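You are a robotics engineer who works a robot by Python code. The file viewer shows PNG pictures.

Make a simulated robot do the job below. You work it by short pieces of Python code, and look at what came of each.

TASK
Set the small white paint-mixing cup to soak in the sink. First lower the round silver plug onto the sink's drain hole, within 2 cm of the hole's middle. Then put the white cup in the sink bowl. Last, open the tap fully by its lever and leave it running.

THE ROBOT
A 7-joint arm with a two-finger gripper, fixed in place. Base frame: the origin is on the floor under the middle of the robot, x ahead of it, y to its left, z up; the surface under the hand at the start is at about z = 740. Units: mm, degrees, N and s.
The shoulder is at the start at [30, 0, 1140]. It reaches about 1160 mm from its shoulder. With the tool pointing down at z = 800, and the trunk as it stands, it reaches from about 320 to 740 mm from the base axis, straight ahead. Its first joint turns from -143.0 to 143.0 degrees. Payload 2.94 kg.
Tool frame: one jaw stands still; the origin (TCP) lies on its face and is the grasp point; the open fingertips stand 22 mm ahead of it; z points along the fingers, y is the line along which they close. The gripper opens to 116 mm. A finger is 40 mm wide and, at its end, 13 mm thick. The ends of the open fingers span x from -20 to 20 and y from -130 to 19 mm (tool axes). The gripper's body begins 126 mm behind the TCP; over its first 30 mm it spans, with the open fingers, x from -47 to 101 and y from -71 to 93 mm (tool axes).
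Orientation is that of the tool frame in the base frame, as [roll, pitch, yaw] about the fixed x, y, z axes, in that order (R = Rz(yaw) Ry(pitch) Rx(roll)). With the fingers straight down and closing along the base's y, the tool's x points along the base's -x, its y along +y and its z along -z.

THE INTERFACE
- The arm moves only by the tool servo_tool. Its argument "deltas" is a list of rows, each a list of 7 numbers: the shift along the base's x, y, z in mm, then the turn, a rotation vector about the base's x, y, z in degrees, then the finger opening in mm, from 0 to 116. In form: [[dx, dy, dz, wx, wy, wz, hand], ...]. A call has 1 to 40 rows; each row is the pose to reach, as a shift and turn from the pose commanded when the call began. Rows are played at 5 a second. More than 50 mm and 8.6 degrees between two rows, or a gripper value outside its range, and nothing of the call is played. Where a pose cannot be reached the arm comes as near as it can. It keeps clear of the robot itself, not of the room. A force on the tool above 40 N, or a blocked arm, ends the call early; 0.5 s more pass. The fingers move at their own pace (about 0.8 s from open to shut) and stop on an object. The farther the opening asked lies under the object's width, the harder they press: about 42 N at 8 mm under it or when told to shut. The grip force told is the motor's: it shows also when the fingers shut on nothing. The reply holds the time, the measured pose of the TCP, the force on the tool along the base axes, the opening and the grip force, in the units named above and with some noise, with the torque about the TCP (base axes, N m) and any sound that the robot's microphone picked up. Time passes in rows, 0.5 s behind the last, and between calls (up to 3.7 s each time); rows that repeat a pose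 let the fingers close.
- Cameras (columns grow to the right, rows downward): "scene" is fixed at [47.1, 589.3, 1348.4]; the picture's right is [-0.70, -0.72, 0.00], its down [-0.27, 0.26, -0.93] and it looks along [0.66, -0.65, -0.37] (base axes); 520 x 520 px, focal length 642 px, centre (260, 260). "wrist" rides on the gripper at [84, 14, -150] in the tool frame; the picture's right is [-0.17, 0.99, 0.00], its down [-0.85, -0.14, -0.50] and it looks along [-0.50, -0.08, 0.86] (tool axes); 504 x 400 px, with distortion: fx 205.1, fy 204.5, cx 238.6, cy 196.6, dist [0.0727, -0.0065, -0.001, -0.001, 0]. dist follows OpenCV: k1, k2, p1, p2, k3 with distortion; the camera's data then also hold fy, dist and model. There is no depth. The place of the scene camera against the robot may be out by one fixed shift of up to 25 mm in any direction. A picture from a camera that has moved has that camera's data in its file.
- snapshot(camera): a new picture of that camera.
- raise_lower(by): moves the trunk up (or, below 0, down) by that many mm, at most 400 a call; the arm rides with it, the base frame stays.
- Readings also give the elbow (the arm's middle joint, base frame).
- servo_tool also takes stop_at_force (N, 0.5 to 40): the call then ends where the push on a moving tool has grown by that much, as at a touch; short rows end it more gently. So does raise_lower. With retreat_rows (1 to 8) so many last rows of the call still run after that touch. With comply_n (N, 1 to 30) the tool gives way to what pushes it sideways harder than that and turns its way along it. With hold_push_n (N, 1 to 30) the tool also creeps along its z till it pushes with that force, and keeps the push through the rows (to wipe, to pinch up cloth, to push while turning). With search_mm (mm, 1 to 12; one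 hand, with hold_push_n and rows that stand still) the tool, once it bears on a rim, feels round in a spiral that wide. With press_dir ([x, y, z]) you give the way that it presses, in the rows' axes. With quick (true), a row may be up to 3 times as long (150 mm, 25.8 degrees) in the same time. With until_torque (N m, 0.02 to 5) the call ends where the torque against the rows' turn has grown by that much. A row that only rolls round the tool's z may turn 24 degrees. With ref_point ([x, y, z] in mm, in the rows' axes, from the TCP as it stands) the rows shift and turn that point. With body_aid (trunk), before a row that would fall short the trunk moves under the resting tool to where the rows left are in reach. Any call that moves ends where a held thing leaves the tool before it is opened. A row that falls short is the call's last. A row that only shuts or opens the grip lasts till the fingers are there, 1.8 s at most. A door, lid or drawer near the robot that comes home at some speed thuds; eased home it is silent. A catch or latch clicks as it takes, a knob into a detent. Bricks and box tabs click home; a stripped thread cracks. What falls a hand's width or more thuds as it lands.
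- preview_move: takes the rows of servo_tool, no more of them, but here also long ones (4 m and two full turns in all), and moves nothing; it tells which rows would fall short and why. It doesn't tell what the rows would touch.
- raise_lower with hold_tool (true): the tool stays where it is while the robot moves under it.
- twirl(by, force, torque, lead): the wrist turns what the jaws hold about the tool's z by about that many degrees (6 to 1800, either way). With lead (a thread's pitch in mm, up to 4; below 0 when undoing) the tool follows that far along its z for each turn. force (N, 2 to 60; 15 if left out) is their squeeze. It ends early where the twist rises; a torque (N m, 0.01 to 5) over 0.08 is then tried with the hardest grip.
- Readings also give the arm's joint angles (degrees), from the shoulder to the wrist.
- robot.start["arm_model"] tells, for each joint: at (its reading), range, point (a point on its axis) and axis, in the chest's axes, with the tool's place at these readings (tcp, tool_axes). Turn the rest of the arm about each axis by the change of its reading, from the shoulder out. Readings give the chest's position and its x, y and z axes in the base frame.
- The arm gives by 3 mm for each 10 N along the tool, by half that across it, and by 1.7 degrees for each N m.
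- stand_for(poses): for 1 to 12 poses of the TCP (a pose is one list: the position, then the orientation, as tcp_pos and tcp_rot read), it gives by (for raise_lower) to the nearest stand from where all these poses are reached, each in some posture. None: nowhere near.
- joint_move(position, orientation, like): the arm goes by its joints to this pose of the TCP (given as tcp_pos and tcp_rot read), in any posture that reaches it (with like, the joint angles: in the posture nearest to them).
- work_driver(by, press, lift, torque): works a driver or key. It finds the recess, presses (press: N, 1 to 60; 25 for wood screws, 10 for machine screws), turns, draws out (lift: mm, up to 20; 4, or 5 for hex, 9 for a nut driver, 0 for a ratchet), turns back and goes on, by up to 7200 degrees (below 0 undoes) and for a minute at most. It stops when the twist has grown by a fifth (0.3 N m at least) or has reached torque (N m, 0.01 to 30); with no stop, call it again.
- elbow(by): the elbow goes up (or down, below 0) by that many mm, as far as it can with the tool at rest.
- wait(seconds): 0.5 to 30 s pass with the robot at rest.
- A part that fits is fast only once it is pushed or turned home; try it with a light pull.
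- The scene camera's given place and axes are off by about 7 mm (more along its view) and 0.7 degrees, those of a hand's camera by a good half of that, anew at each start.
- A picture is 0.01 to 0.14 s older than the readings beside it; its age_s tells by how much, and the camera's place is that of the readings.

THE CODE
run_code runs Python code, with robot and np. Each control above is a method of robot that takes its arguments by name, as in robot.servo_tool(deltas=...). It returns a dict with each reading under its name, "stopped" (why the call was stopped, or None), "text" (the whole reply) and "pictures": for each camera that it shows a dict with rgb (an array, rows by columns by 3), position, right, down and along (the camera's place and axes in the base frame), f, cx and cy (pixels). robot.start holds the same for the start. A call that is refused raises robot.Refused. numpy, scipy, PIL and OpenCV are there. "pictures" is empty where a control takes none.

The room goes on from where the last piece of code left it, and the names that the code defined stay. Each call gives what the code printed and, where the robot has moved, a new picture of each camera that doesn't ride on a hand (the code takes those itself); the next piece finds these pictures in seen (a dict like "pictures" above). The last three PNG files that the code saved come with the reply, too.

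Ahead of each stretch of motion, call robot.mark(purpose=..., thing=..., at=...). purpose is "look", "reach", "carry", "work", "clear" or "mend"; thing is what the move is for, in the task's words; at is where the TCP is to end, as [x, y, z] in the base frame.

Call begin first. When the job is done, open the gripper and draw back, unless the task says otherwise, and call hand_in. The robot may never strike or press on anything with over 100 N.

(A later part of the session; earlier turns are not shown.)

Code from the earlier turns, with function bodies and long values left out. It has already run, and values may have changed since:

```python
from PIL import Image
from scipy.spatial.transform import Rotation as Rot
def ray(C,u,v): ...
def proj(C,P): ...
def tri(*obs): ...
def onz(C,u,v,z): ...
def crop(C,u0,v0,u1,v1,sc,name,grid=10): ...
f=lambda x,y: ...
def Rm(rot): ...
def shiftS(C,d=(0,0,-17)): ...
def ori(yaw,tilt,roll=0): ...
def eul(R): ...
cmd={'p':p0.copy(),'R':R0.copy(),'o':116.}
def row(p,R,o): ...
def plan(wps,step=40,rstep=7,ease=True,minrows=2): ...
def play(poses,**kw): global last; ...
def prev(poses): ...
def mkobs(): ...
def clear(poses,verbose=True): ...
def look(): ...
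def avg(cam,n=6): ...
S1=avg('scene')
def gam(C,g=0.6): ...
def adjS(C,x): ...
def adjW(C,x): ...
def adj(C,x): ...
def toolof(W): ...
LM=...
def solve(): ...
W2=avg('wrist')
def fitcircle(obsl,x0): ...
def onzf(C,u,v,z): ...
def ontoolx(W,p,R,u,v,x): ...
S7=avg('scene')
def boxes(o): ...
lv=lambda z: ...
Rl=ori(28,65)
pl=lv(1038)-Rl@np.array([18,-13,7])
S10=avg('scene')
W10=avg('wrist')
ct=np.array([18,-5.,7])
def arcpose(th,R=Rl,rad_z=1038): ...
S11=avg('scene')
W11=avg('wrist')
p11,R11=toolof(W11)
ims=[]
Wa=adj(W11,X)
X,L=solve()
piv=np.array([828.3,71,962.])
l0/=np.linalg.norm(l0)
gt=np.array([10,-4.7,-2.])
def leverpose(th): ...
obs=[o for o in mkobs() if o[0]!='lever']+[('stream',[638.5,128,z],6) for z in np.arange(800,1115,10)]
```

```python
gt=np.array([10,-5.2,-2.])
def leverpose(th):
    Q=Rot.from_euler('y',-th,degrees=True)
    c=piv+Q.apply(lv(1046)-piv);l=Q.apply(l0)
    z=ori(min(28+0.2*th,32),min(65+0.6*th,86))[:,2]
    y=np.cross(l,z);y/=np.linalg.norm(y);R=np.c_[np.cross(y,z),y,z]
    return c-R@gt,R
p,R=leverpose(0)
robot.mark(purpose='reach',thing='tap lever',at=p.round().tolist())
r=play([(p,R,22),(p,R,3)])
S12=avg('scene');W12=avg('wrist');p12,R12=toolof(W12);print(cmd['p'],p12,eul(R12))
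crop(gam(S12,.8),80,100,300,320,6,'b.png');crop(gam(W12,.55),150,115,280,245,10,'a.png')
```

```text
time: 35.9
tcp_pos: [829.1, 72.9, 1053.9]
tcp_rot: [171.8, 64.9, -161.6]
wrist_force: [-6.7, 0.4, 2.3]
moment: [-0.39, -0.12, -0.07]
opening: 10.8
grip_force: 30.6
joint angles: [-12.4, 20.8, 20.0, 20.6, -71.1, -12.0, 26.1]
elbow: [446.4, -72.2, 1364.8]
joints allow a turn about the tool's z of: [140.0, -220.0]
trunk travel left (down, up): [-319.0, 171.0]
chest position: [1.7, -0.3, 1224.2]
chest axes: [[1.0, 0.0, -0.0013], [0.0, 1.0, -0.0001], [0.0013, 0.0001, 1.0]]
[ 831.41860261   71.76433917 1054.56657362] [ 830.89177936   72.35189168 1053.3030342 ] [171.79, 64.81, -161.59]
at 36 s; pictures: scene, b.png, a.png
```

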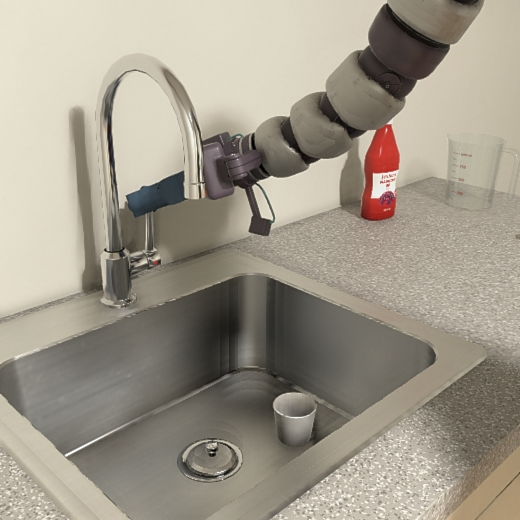

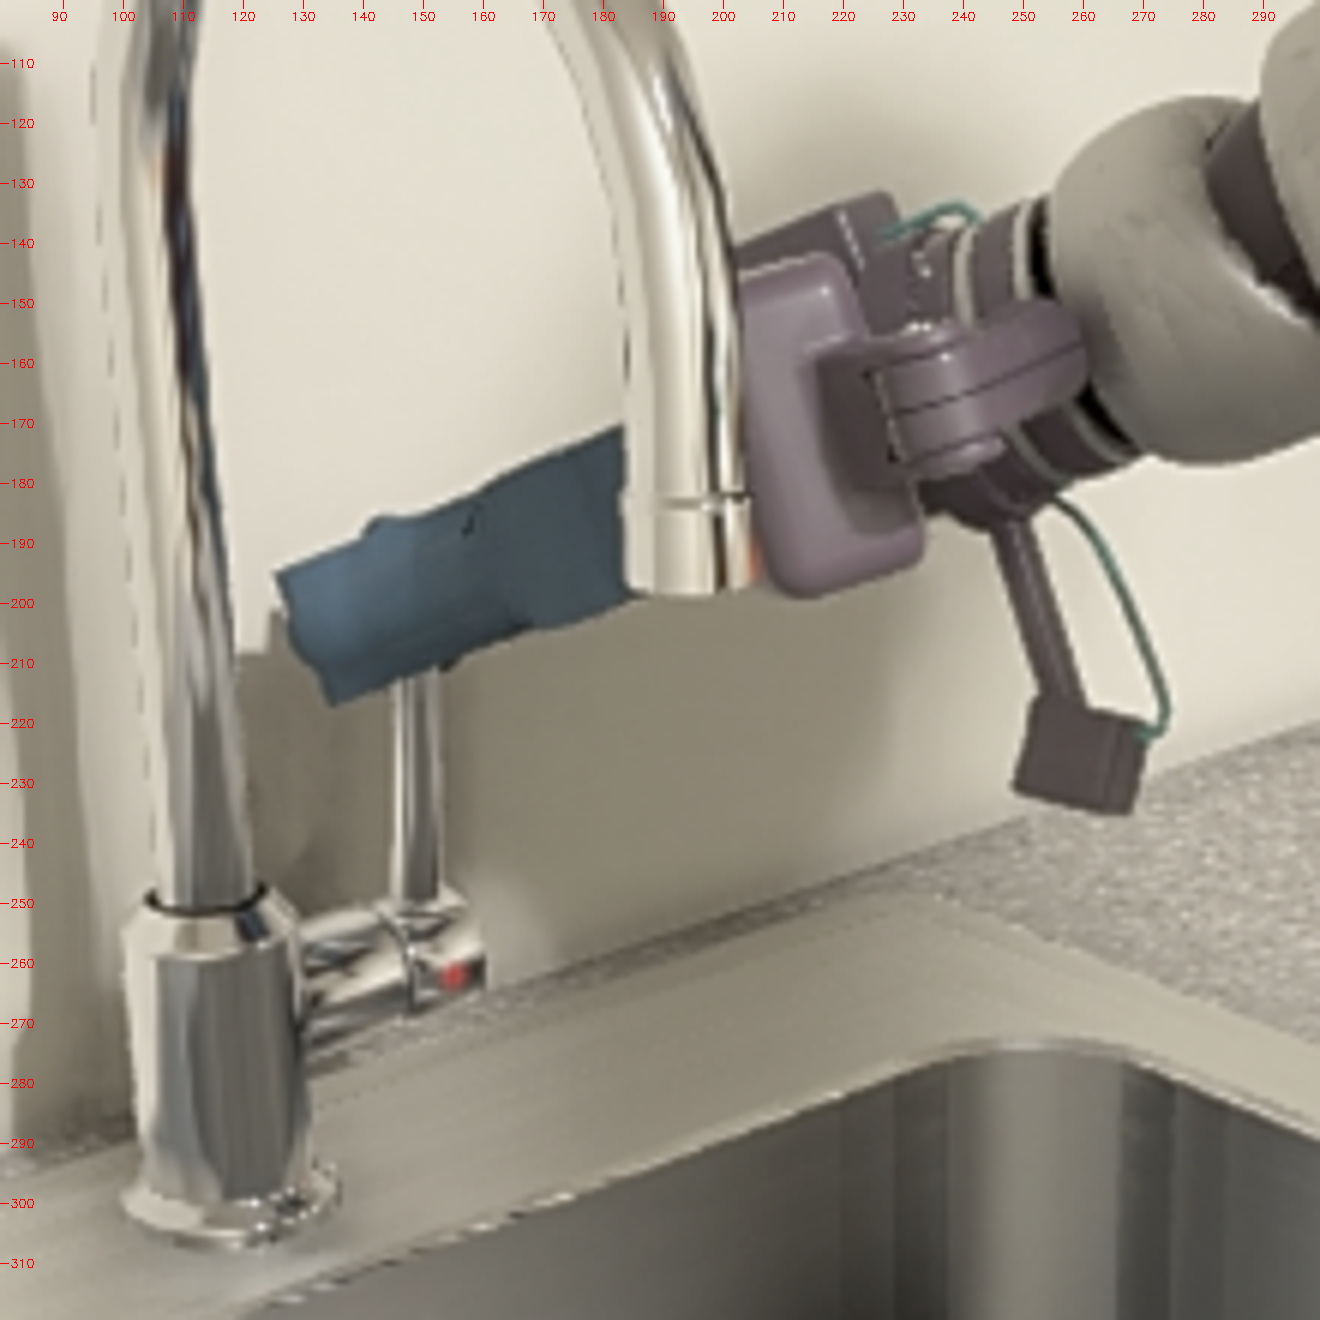

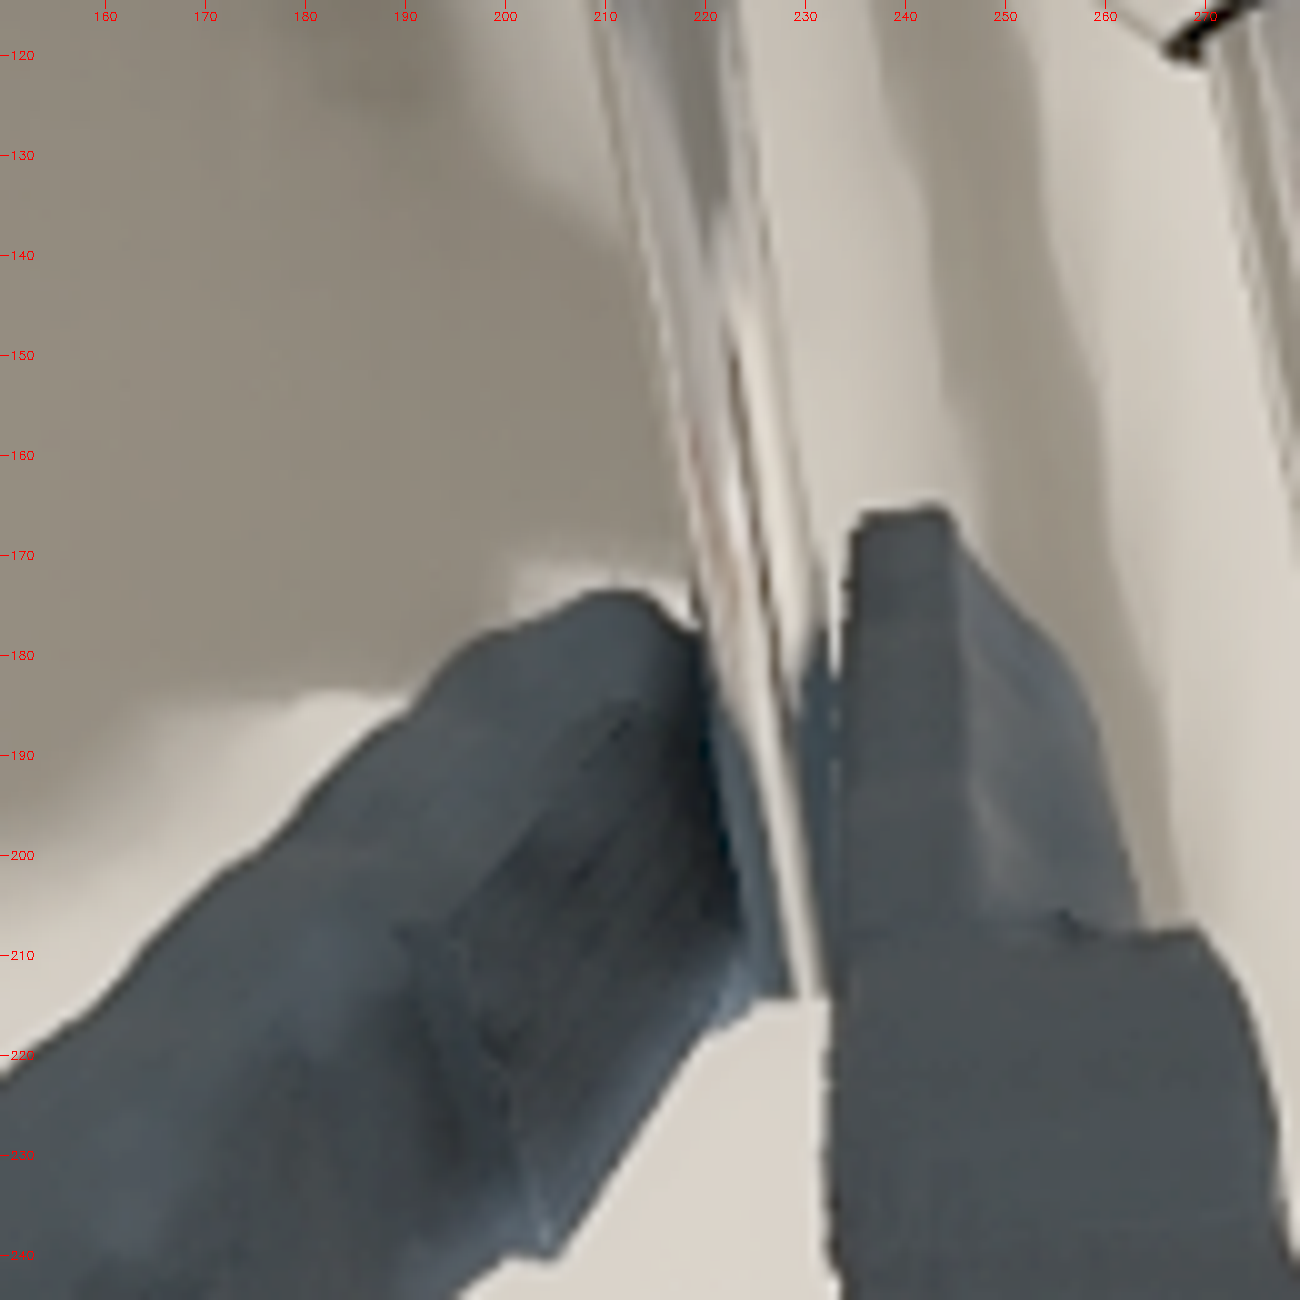

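```python
robot.mark(purpose='work',thing='tap lever',at=leverpose(45)[0].round().tolist())
r=play([(*leverpose(t),3) for t in [1.2,2.5,4,5.5,7.5,10,12.5,15,17.5,20]],stop_at_force=18)
S13=avg('scene');W13=avg('wrist');p13,R13=toolof(W13);print(cmd['p'],p13,eul(R13))
crop(gam(S13,.8),80,100,300,320,6,'b.png');Image.fromarray(gam(W13,.7)['rgb']).resize((1512,1200),Image.LANCZOS).save('w.png')
```

```text
time: 38.3
tcp_pos: [801.2, 74.7, 1050.4]
tcp_rot: [-148.3, 75.7, -115.8]
wrist_force: [7.2, 0.6, 2.0]
moment: [0.06, -0.12, -0.03]
opening: 10.5
grip_force: 30.8
joint angles: [-11.8, 22.7, 24.8, 21.6, -75.4, -18.9, 5.3]
elbow: [430.7, -108.7, 1309.9]
joints allow a turn about the tool's z of: [170.0, -180.0]
trunk travel left (down, up): [-319.0, 171.0]
chest position: [3.7, 0.1, 1224.5]
chest axes: [[1.0, 0.0001, -0.0026], [-0.0001, 1.0, 0.0], [0.0026, 0.0, 1.0]]
[ 799.2664995    72.6117794  1049.36757328] [ 802.18723501   71.96097234 1049.41529263] [-149.26, 75.46, -116.57]
at 39 s; pictures: scene, b.png, w.png
```

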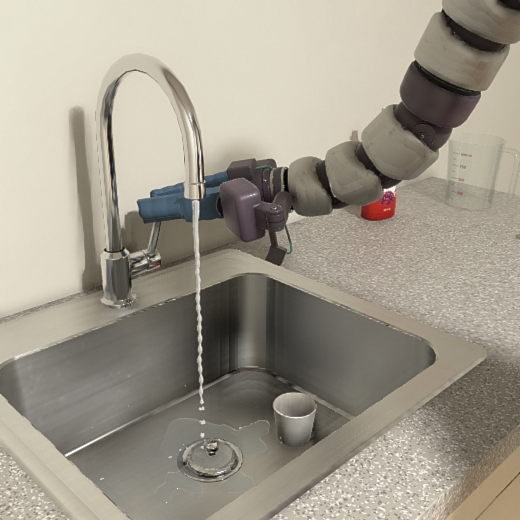

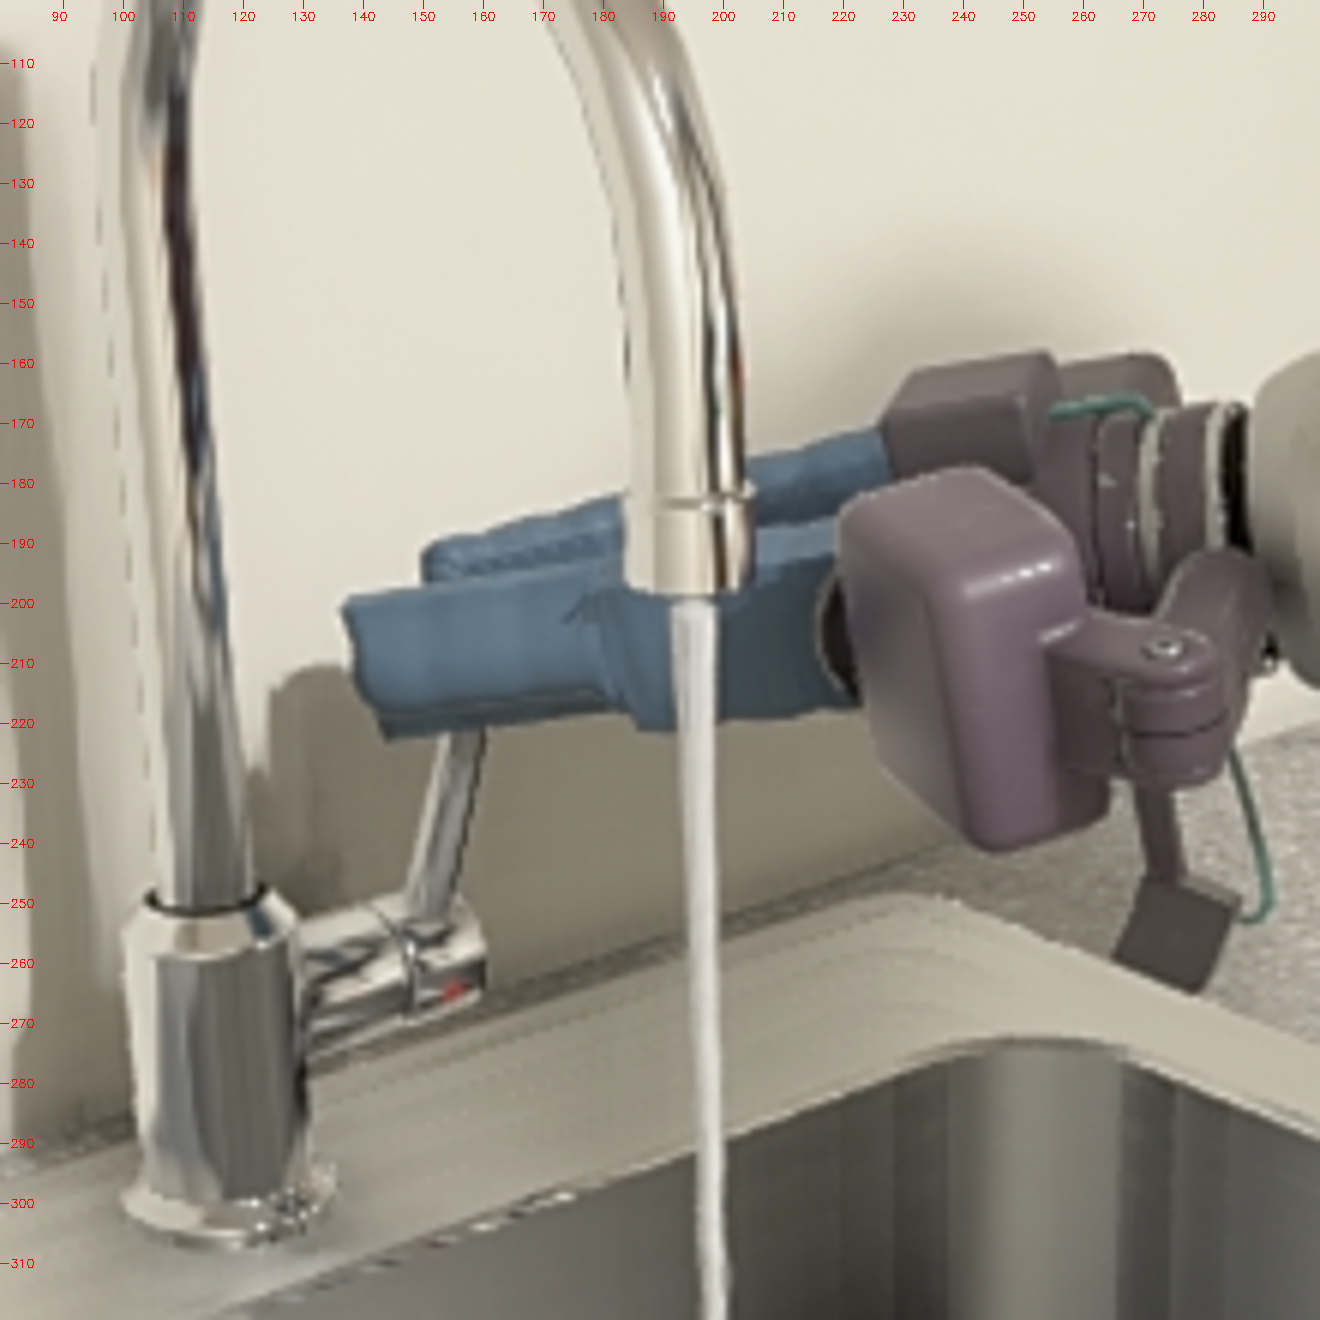

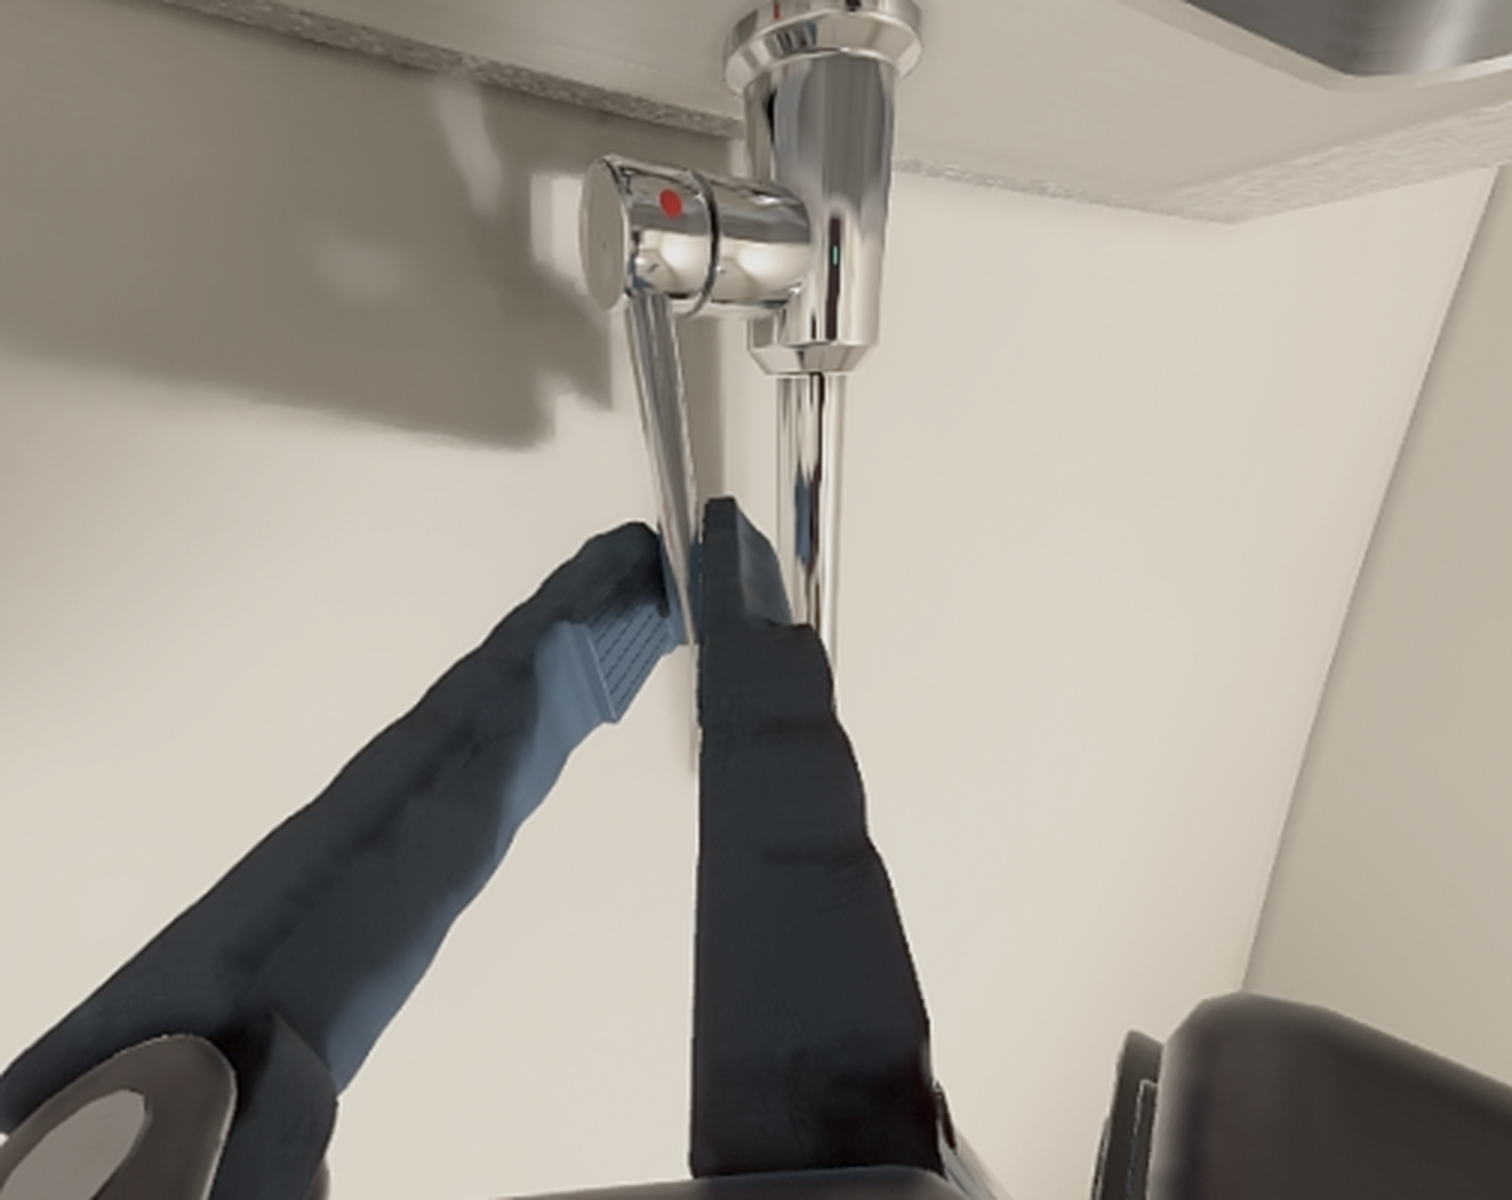

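```python
path=[(*leverpose(t),3) for t in np.arange(22,56.1,2)]
clear(path)
r=play(path,stop_at_force=9)
S14=avg('scene',3);W14=avg('wrist',3);p14,R14=toolof(W14);print(cmd['p'],p14,eul(R14))
def ang(p,R): c=p+R@gt-piv;return np.degrees(np.arctan2(-c[0],c[2])).round(1),np.hypot(c[0],c[2]).round(1),c[1].round(1)
print(ang(p14,R14))
crop(gam(S14,.8),80,140,300,360,6,'b.png');Image.fromarray(gam(W14,.7)['rgb']).resize((1512,1200),Image.LANCZOS).save('w.png')
```

```text
{'riser': (21, 'fix', 0), 'arc': (52, 'purple', 0), 'spout': (24, 'purple', 0), 'hub': (42, 'fix', 16), 'stream': (27, 'purple', 1), 'wall': (72, 'mov', 0), 'sink': (33, 'cam', 17)}
time: 45.8
tcp_pos: [772.4, 75.1, 1034.7]
tcp_rot: [-99.2, 68.9, -66.5]
wrist_force: [-4.4, 2.3, -0.3]
moment: [-0.25, -0.09, -0.27]
opening: 10.5
grip_force: 30.0
joint angles: [-15.4, 25.2, 29.2, 21.6, -76.8, -24.1, -13.2]
elbow: [421.9, -112.3, 1259.4]
joints allow a turn about the tool's z of: [190.0, -160.0]
trunk travel left (down, up): [-319.0, 171.0]
chest position: [3.0, -0.1, 1223.4]
chest axes: [[1.0, 0.0, -0.0018], [0.0, 1.0, 0.0], [0.0018, 0.0, 1.0]]
stopped in row 12: the force on the tool changed by as much as was asked; the commanded pose now lies on the row's line, as far along as the tool got
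[ 772.4   75.1 1034.7] [ 773.78900423   74.95773352 1033.21348242] [-99.81, 68.91, -67.23]
(np.float64(39.2), np.float64(82.4), np.float64(-4.5))
at 46 s; pictures: scene, b.png, w.png
```

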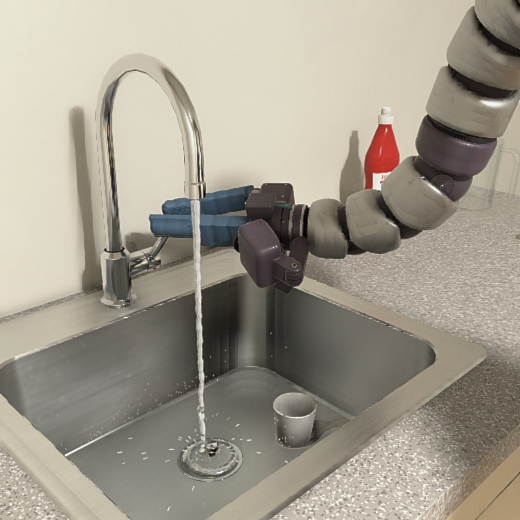

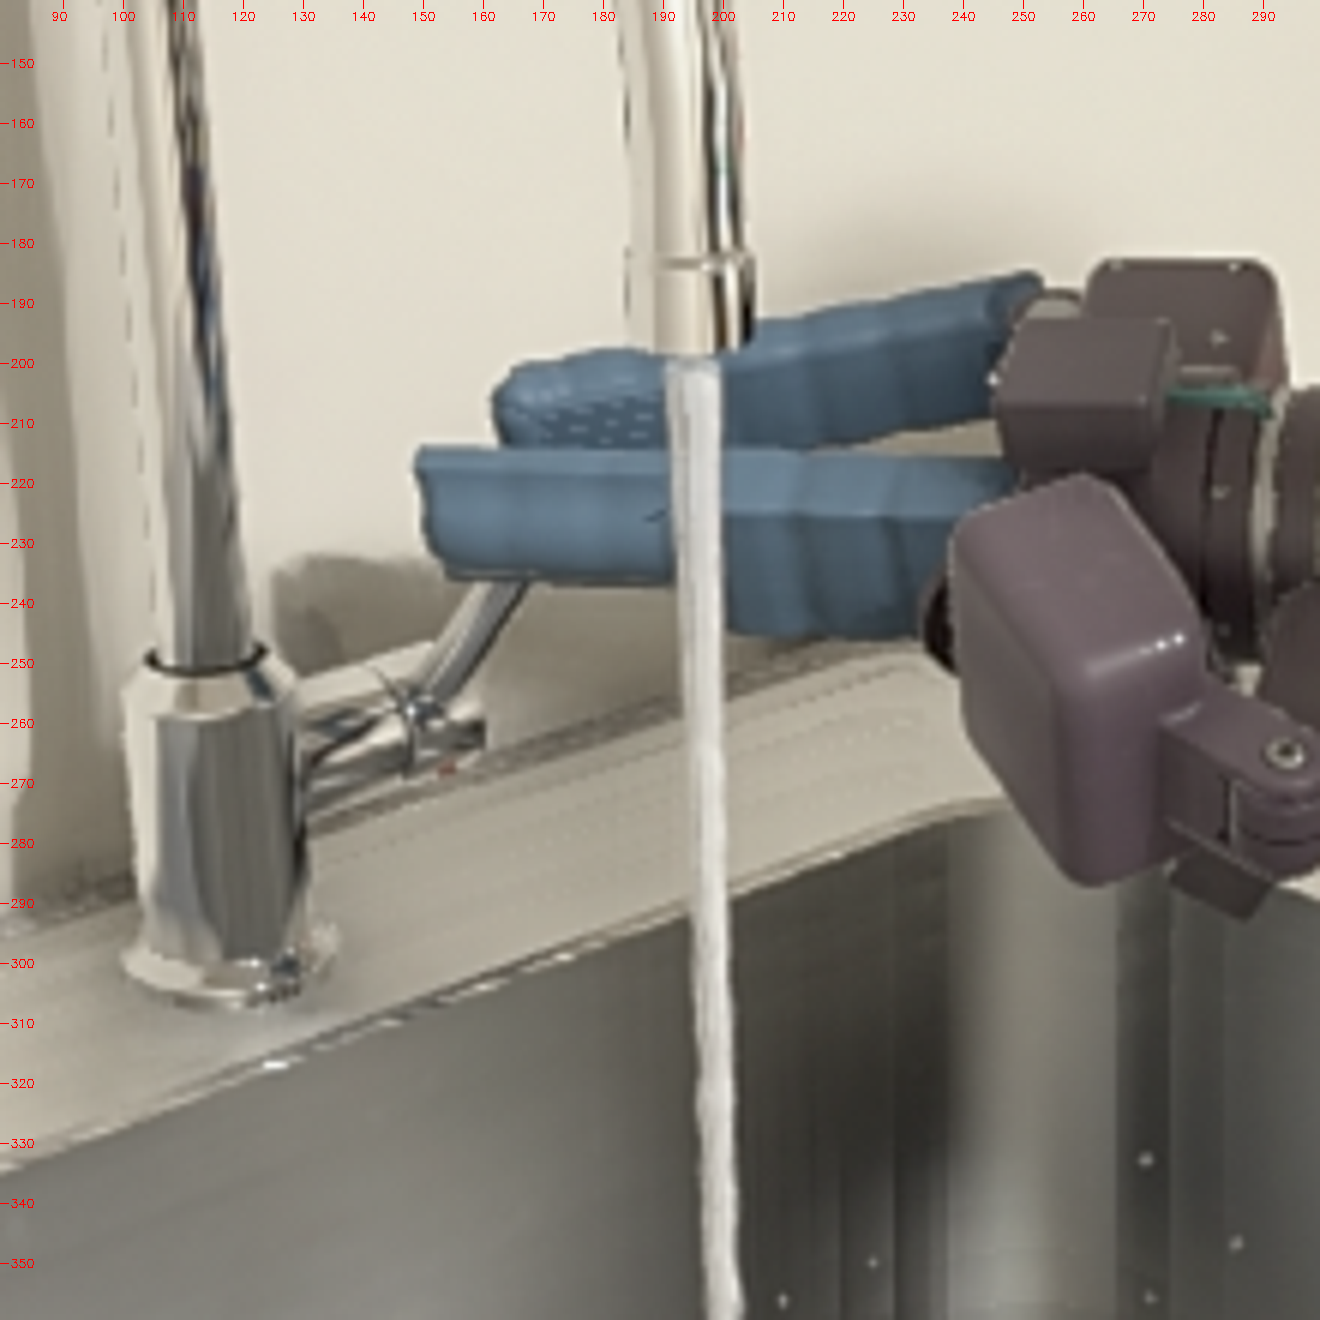

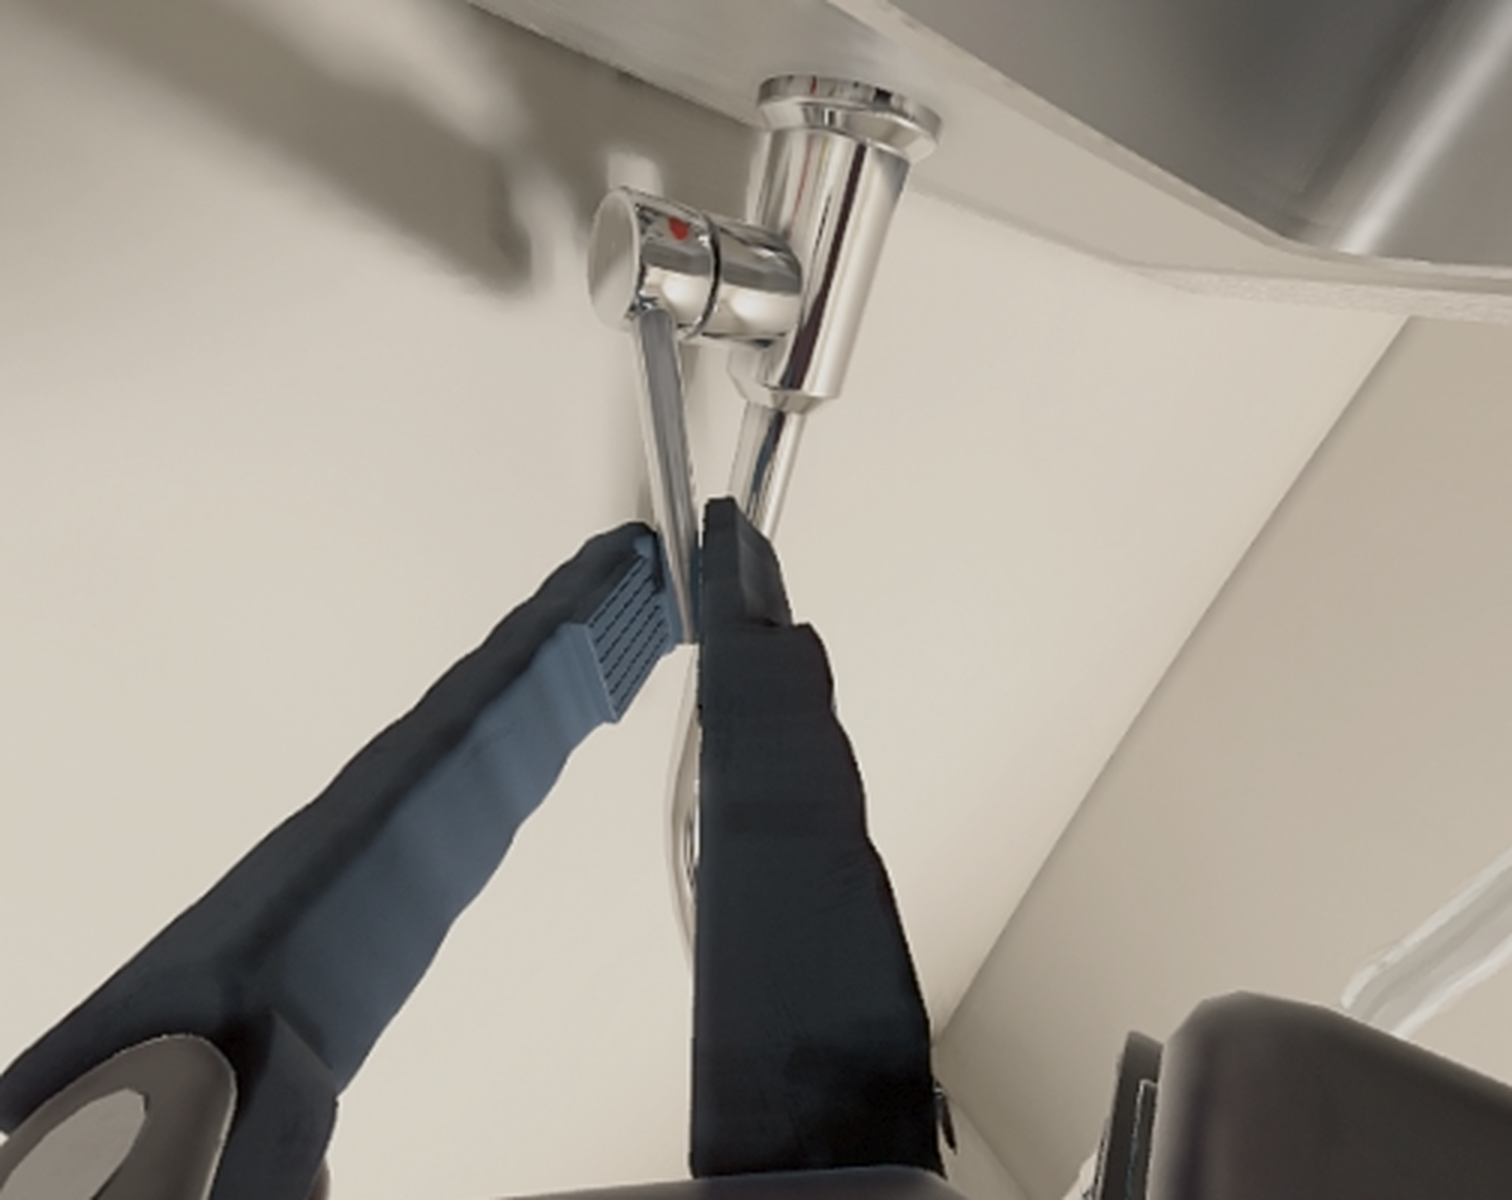

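```python
p,R=leverpose(39.4);cmd.update(p=p,R=R,o=3)
r=play([(*leverpose(t),3) for t in (40.5,41.7,43,43,43)])
S15=avg('scene',3);W15=avg('wrist',3);p15,R15=toolof(W15);print(ang(p15,R15))
ims=[np.array(Image.fromarray(C['rgb'][225:275,135:180]).resize((45*16,50*16),Image.BICUBIC)) for C in (S14,S15)]
Image.fromarray(np.hstack(ims)).save('a.png')
for C in (S14,S15): print(C['rgb'][243,150:170].mean(1).round())
for t in (38,40,42,44):
    q=proj(adj(S15,X),[piv+Rot.from_euler('y',-t,degrees=True).apply(lv(z)-piv) for z in (980,1040)]);print(t,np.interp(243,q[::-1,1],q[::-1,0]).round(2))
```

```text
time: 51.1
tcp_pos: [771.0, 76.1, 1033.3]
tcp_rot: [-97.5, 66.5, -64.3]
wrist_force: [5.5, 1.2, 4.8]
mean force: [5.94, 1.73, 4.68]
moment: [0.14, -0.04, 0.06]
opening: 10.5
grip_force: 29.8
joint angles: [-15.6, 25.4, 29.4, 21.5, -77.6, -24.4, -15.2]
elbow: [418.0, -112.9, 1259.3]
joints allow a turn about the tool's z of: [190.0, -160.0]
trunk travel left (down, up): [-319.0, 171.0]
chest position: [3.0, -0.6, 1223.4]
chest axes: [[1.0, 0.0, -0.0023], [0.0, 1.0, 0.0001], [0.0023, -0.0001, 1.0]]
(np.float64(39.3), np.float64(83.4), np.float64(-5.5))
[ 93.  92.  91.  90. 100. 149. 157. 153. 147. 107. 106.  90.  80.  36.
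  61. 107. 103. 101. 104. 103.]
[ 94.  93.  94.  95.  97. 140. 164. 153. 125. 100. 104.  94.  85.  54.
  39. 100. 119. 105. 105. 106.]
38 158.88
40 159.9
42 161.03
44 162.29
at 52 s; pictures: scene, a.png
```

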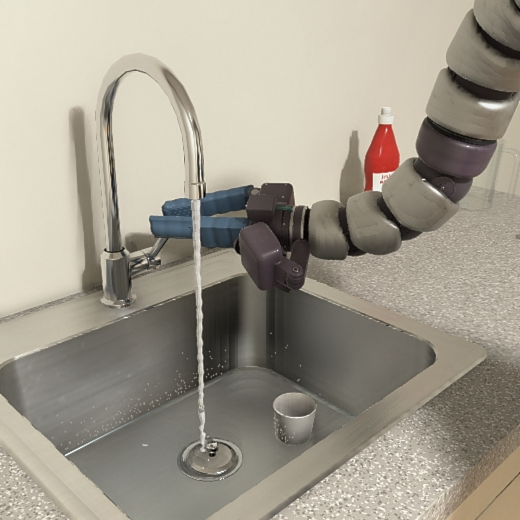

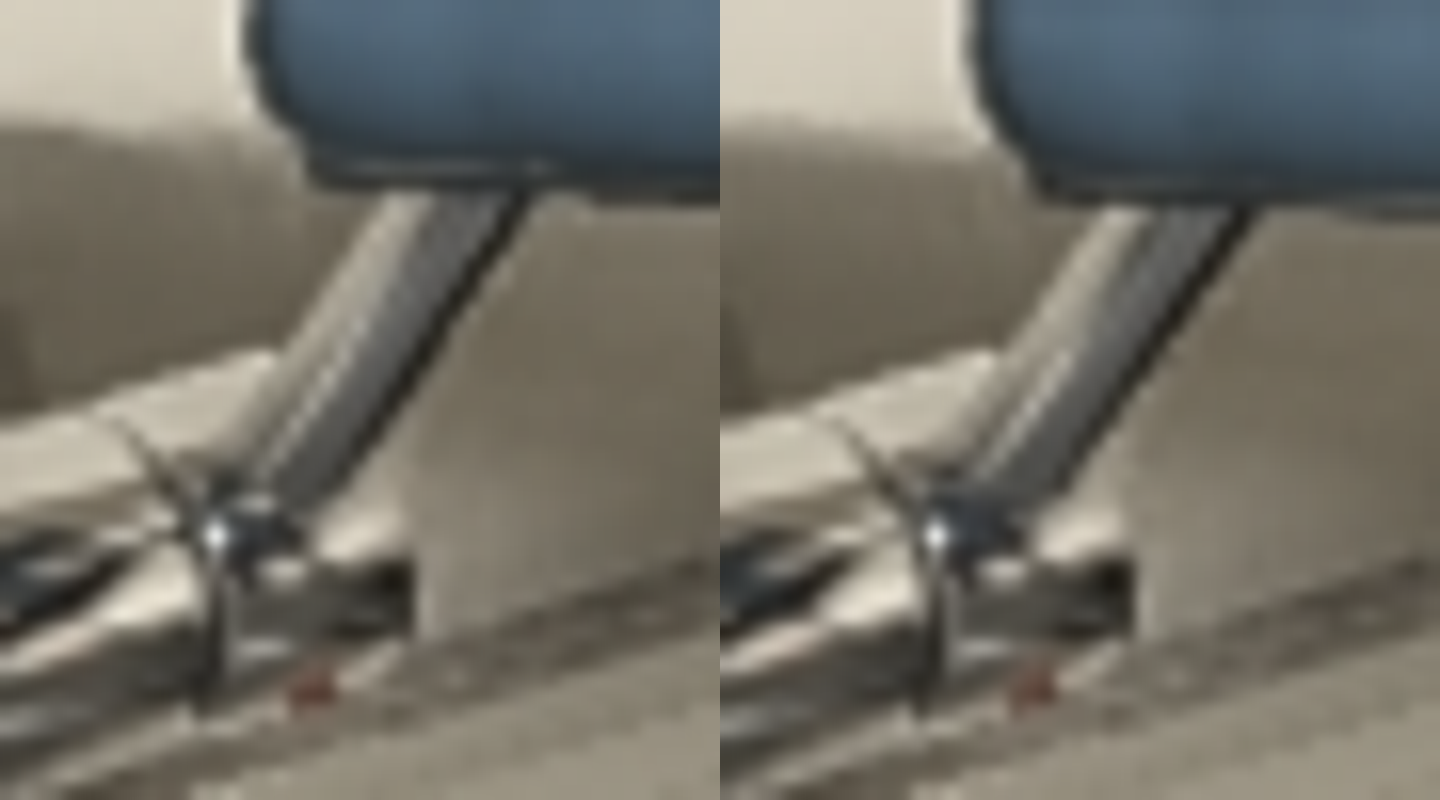

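```python
r=play([(*leverpose(t),3) for t in (44.4,45.8,45.8,45.8)])
S16=avg('scene',3);W16=avg('wrist',3);p16,R16=toolof(W16);print(ang(p16,R16))
ims=[np.array(Image.fromarray(C['rgb'][225:275,135:180]).resize((45*16,50*16),Image.BICUBIC)) for C in (S15,S16)]
Image.fromarray(np.hstack(ims)).save('a.png')
for C in (S15,S16): print(C['rgb'][243,150:170].mean(1).round())
```

```text
time: 56.2
tcp_pos: [770.8, 76.6, 1032.5]
tcp_rot: [-95.9, 64.0, -62.2]
wrist_force: [12.6, 4.3, 9.7]
mean force: [12.83, 2.97, 9.71]
moment: [0.06, -0.1, 0.25]
opening: 10.5
grip_force: 31.0
joint angles: [-15.9, 25.6, 29.6, 21.3, -78.1, -24.6, -17.1]
elbow: [421.3, -109.8, 1254.3]
joints allow a turn about the tool's z of: [190.0, -160.0]
trunk travel left (down, up): [-319.0, 171.0]
chest position: [3.4, -0.4, 1223.4]
chest axes: [[1.0, 0.0, -0.0027], [0.0, 1.0, 0.0], [0.0027, 0.0, 1.0]]
(np.float64(39.8), np.float64(82.6), np.float64(-4.3))
[ 94.  93.  94.  95.  97. 140. 164. 153. 125. 100. 104.  94.  85.  54.
  39. 100. 119. 105. 105. 106.]
[ 96.  95.  94.  94.  99. 145. 165. 153. 125. 100. 105.  94.  83.  55.
  39.  98. 119. 102. 101. 101.]
at 57 s; pictures: scene, a.png
```

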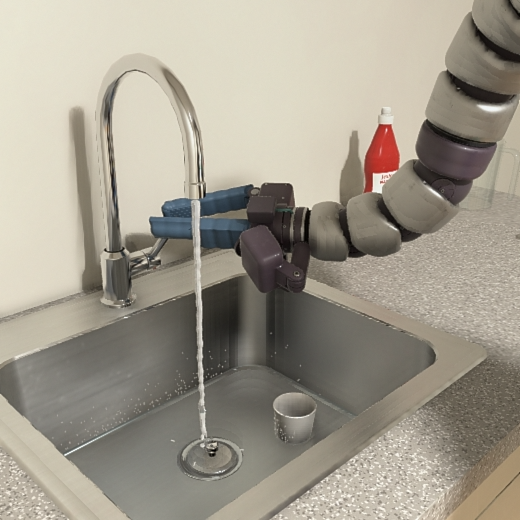

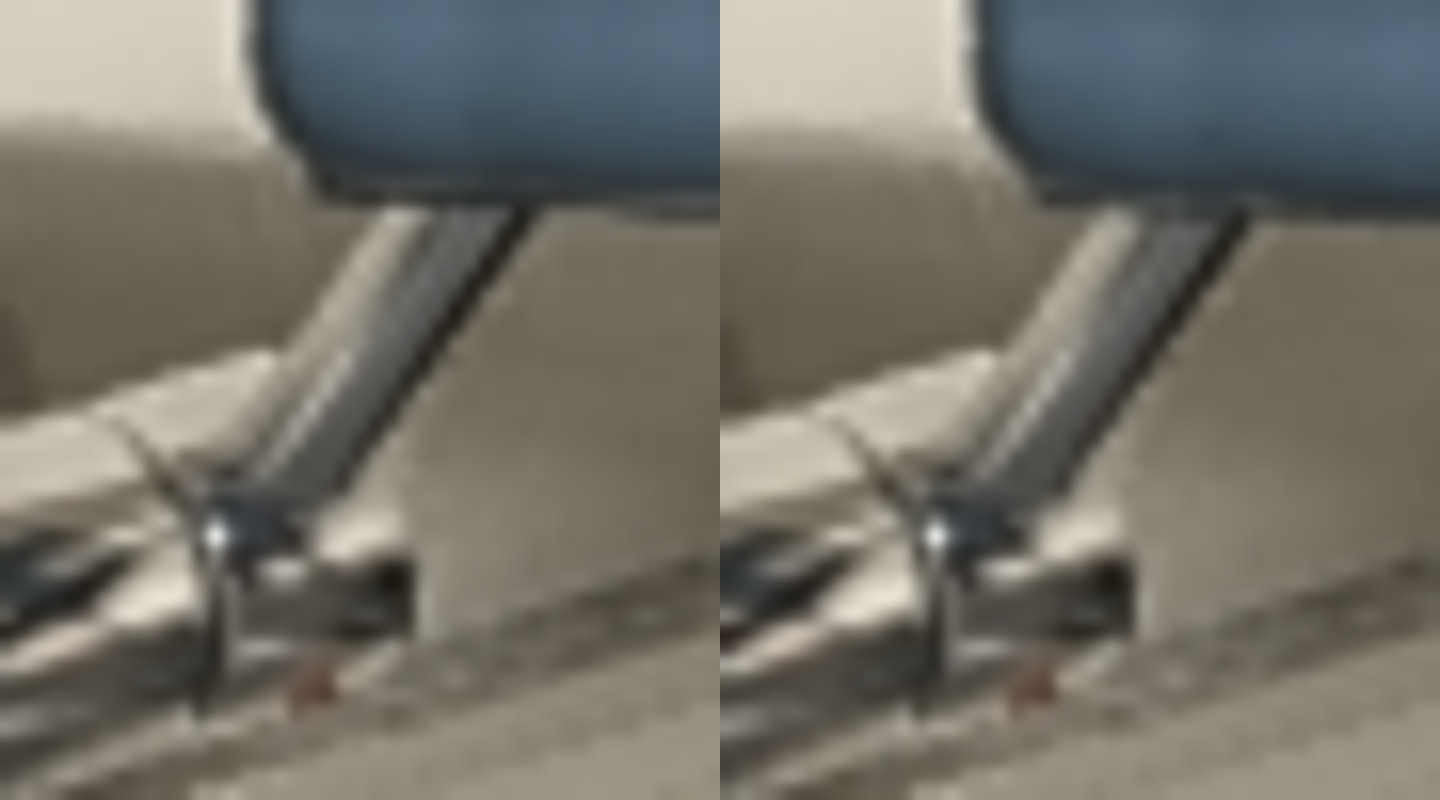

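```python
pa,Ra=leverpose(43.5)
sv=dict(cmd);cmd.update(p=pa,R=Ra,o=45)
Re=Rot.from_rotvec(Rot.from_matrix(ori(28,65)@Ra.T).as_rotvec()*0.7).as_matrix()@Ra
pe=np.array([670,-5,1075.])
path=plan([(pa-Ra[:,2]*55+Ra[:,1]*4,Ra,50),(pe,Re,60)],step=32)
cmd.update(sv)
path=[(pa,Ra,30),(pa,Ra,45)]+path
obs+= [('lever',piv+Rot.from_euler('y',-40,degrees=True).apply(lv(z)-piv),5) for z in range(980,1069,4)]
clear(path)
t=robot.preview_move(deltas=[row(*q) for q in path])['text'];print(t)
if 'every row' in t:
    robot.mark(purpose='clear',thing='tap lever',at=pe.tolist())
    r=play(path)
    S17=avg('scene',3);W17=avg('wrist',2)
    print(S17['rgb'][243,150:170].mean(1).round())
    for t in (38,40,42): print(t,proj(adj(S17,X),piv+Rot.from_euler('y',-t,degrees=True).apply(L['ltip']-piv)))
    ims=[np.array(Image.fromarray(C['rgb'][215:275,135:185]).resize((50*14,60*14),Image.BICUBIC)) for C in (S16,S17)]
    Image.fromarray(np.hstack(ims)).save('a.png')
    crop(gam(S17,.8),150,370,340,500,7,'b.png')
```

```text
{'riser': (38, 'fix', 1), 'arc': (106, 'purple', 0), 'spout': (71, 'purple', 0), 'hub': (43, 'fix', 0), 'stream': (40, 'purple', 1), 'lever': (3, 'fix', 1), 'wall': (78, 'mov', 1), 'sink': (33, 'cam', 4)}
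every row is in reach
time: 63.9
tcp_pos: [671.2, -2.1, 1076.7]
tcp_rot: [-158.6, 71.0, -128.9]
wrist_force: [0.0, 0.1, 0.2]
moment: [0.02, 0.01, 0.0]
opening: 60.5
grip_force: 0.1
joint angles: [12.8, 17.5, 28.4, 30.8, -81.2, -14.2, -21.3]
elbow: [310.8, -231.2, 1349.8]
joints allow a turn about the tool's z of: [190.0, -200.0]
trunk travel left (down, up): [-319.0, 171.0]
chest position: [1.6, -1.2, 1228.1]
chest axes: [[1.0, 0.0, -0.0017], [0.0, 1.0, 0.0008], [0.0017, -0.0008, 1.0]]
[202. 201. 202. 203. 206. 198. 165. 152. 134. 108. 110.  99.  93.  87.
  96. 177. 218. 213. 209. 208.]
38 [[175.47477866 216.16065827]]
40 [[176.76843534 218.15249838]]
42 [[178.03259576 220.20032406]]
at 64 s; pictures: scene, a.png, b.png
```

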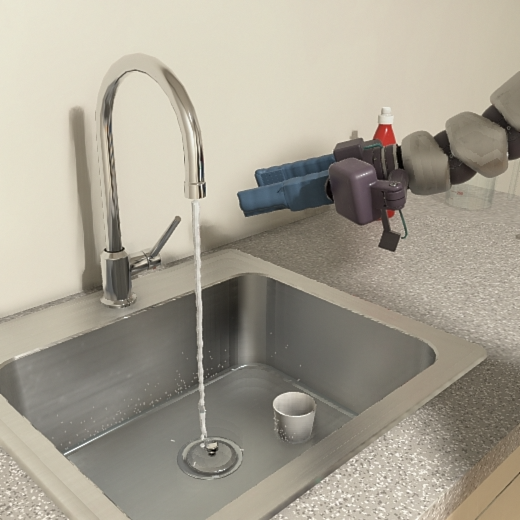

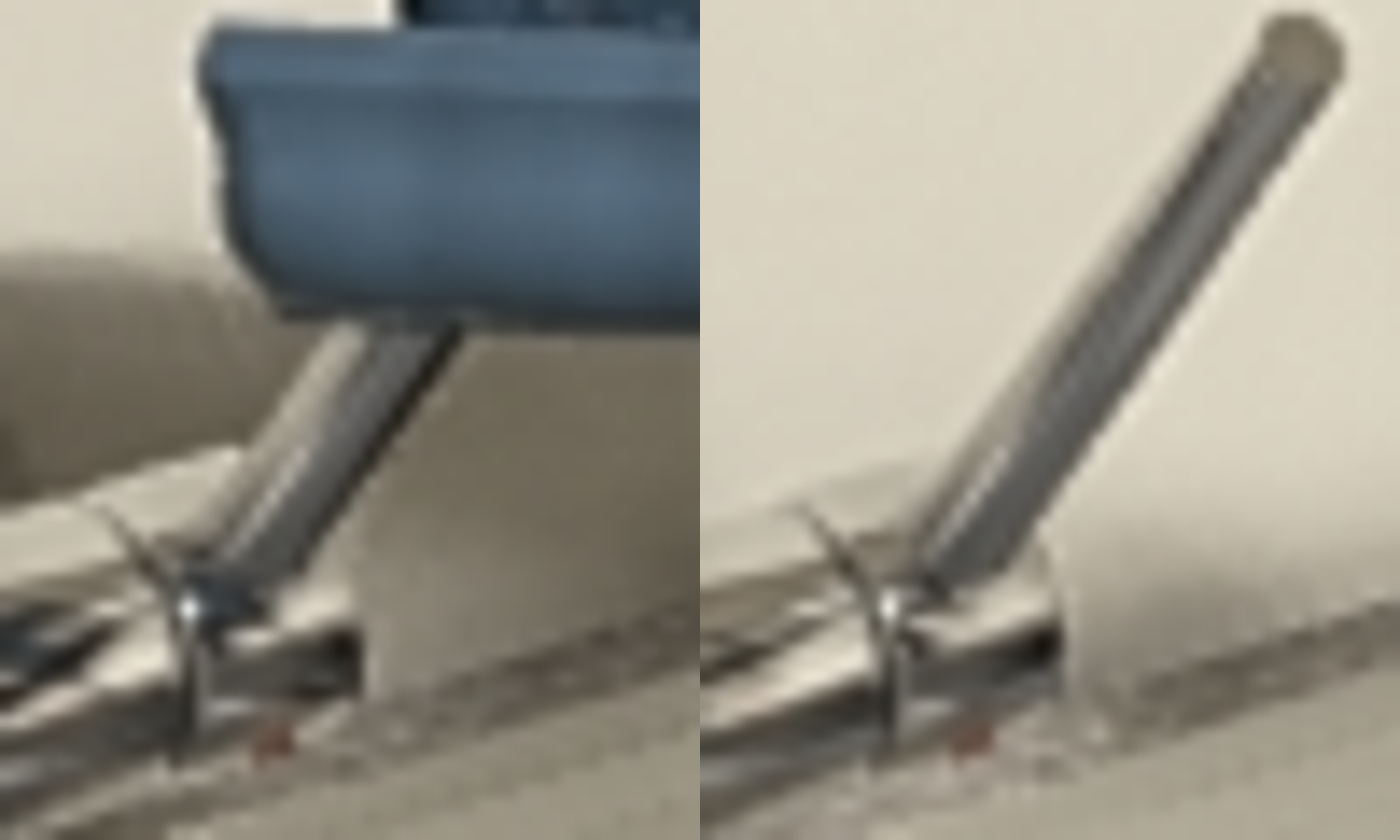

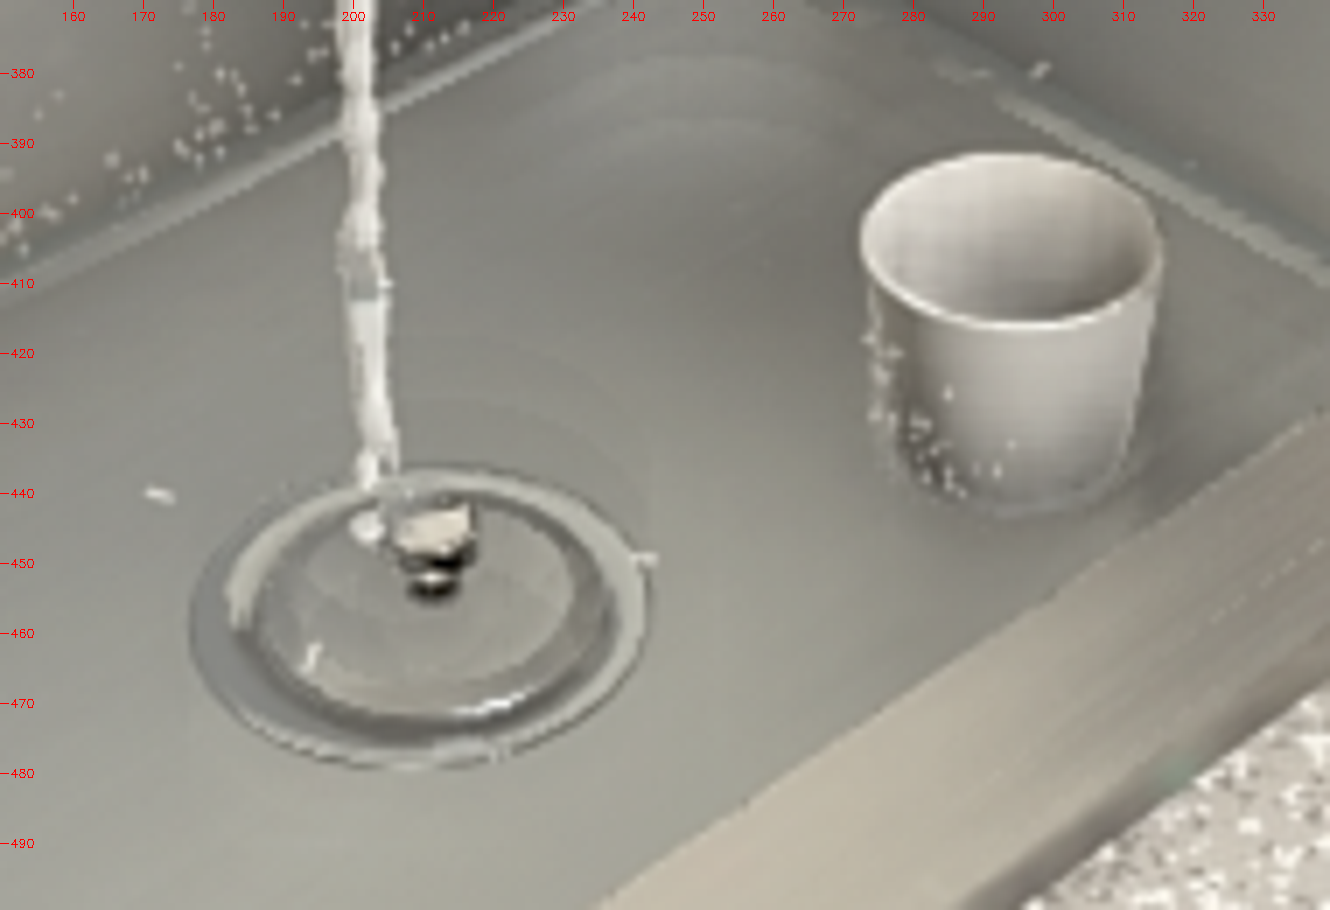

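Request:
hand_in()

```text
Handed in.
```

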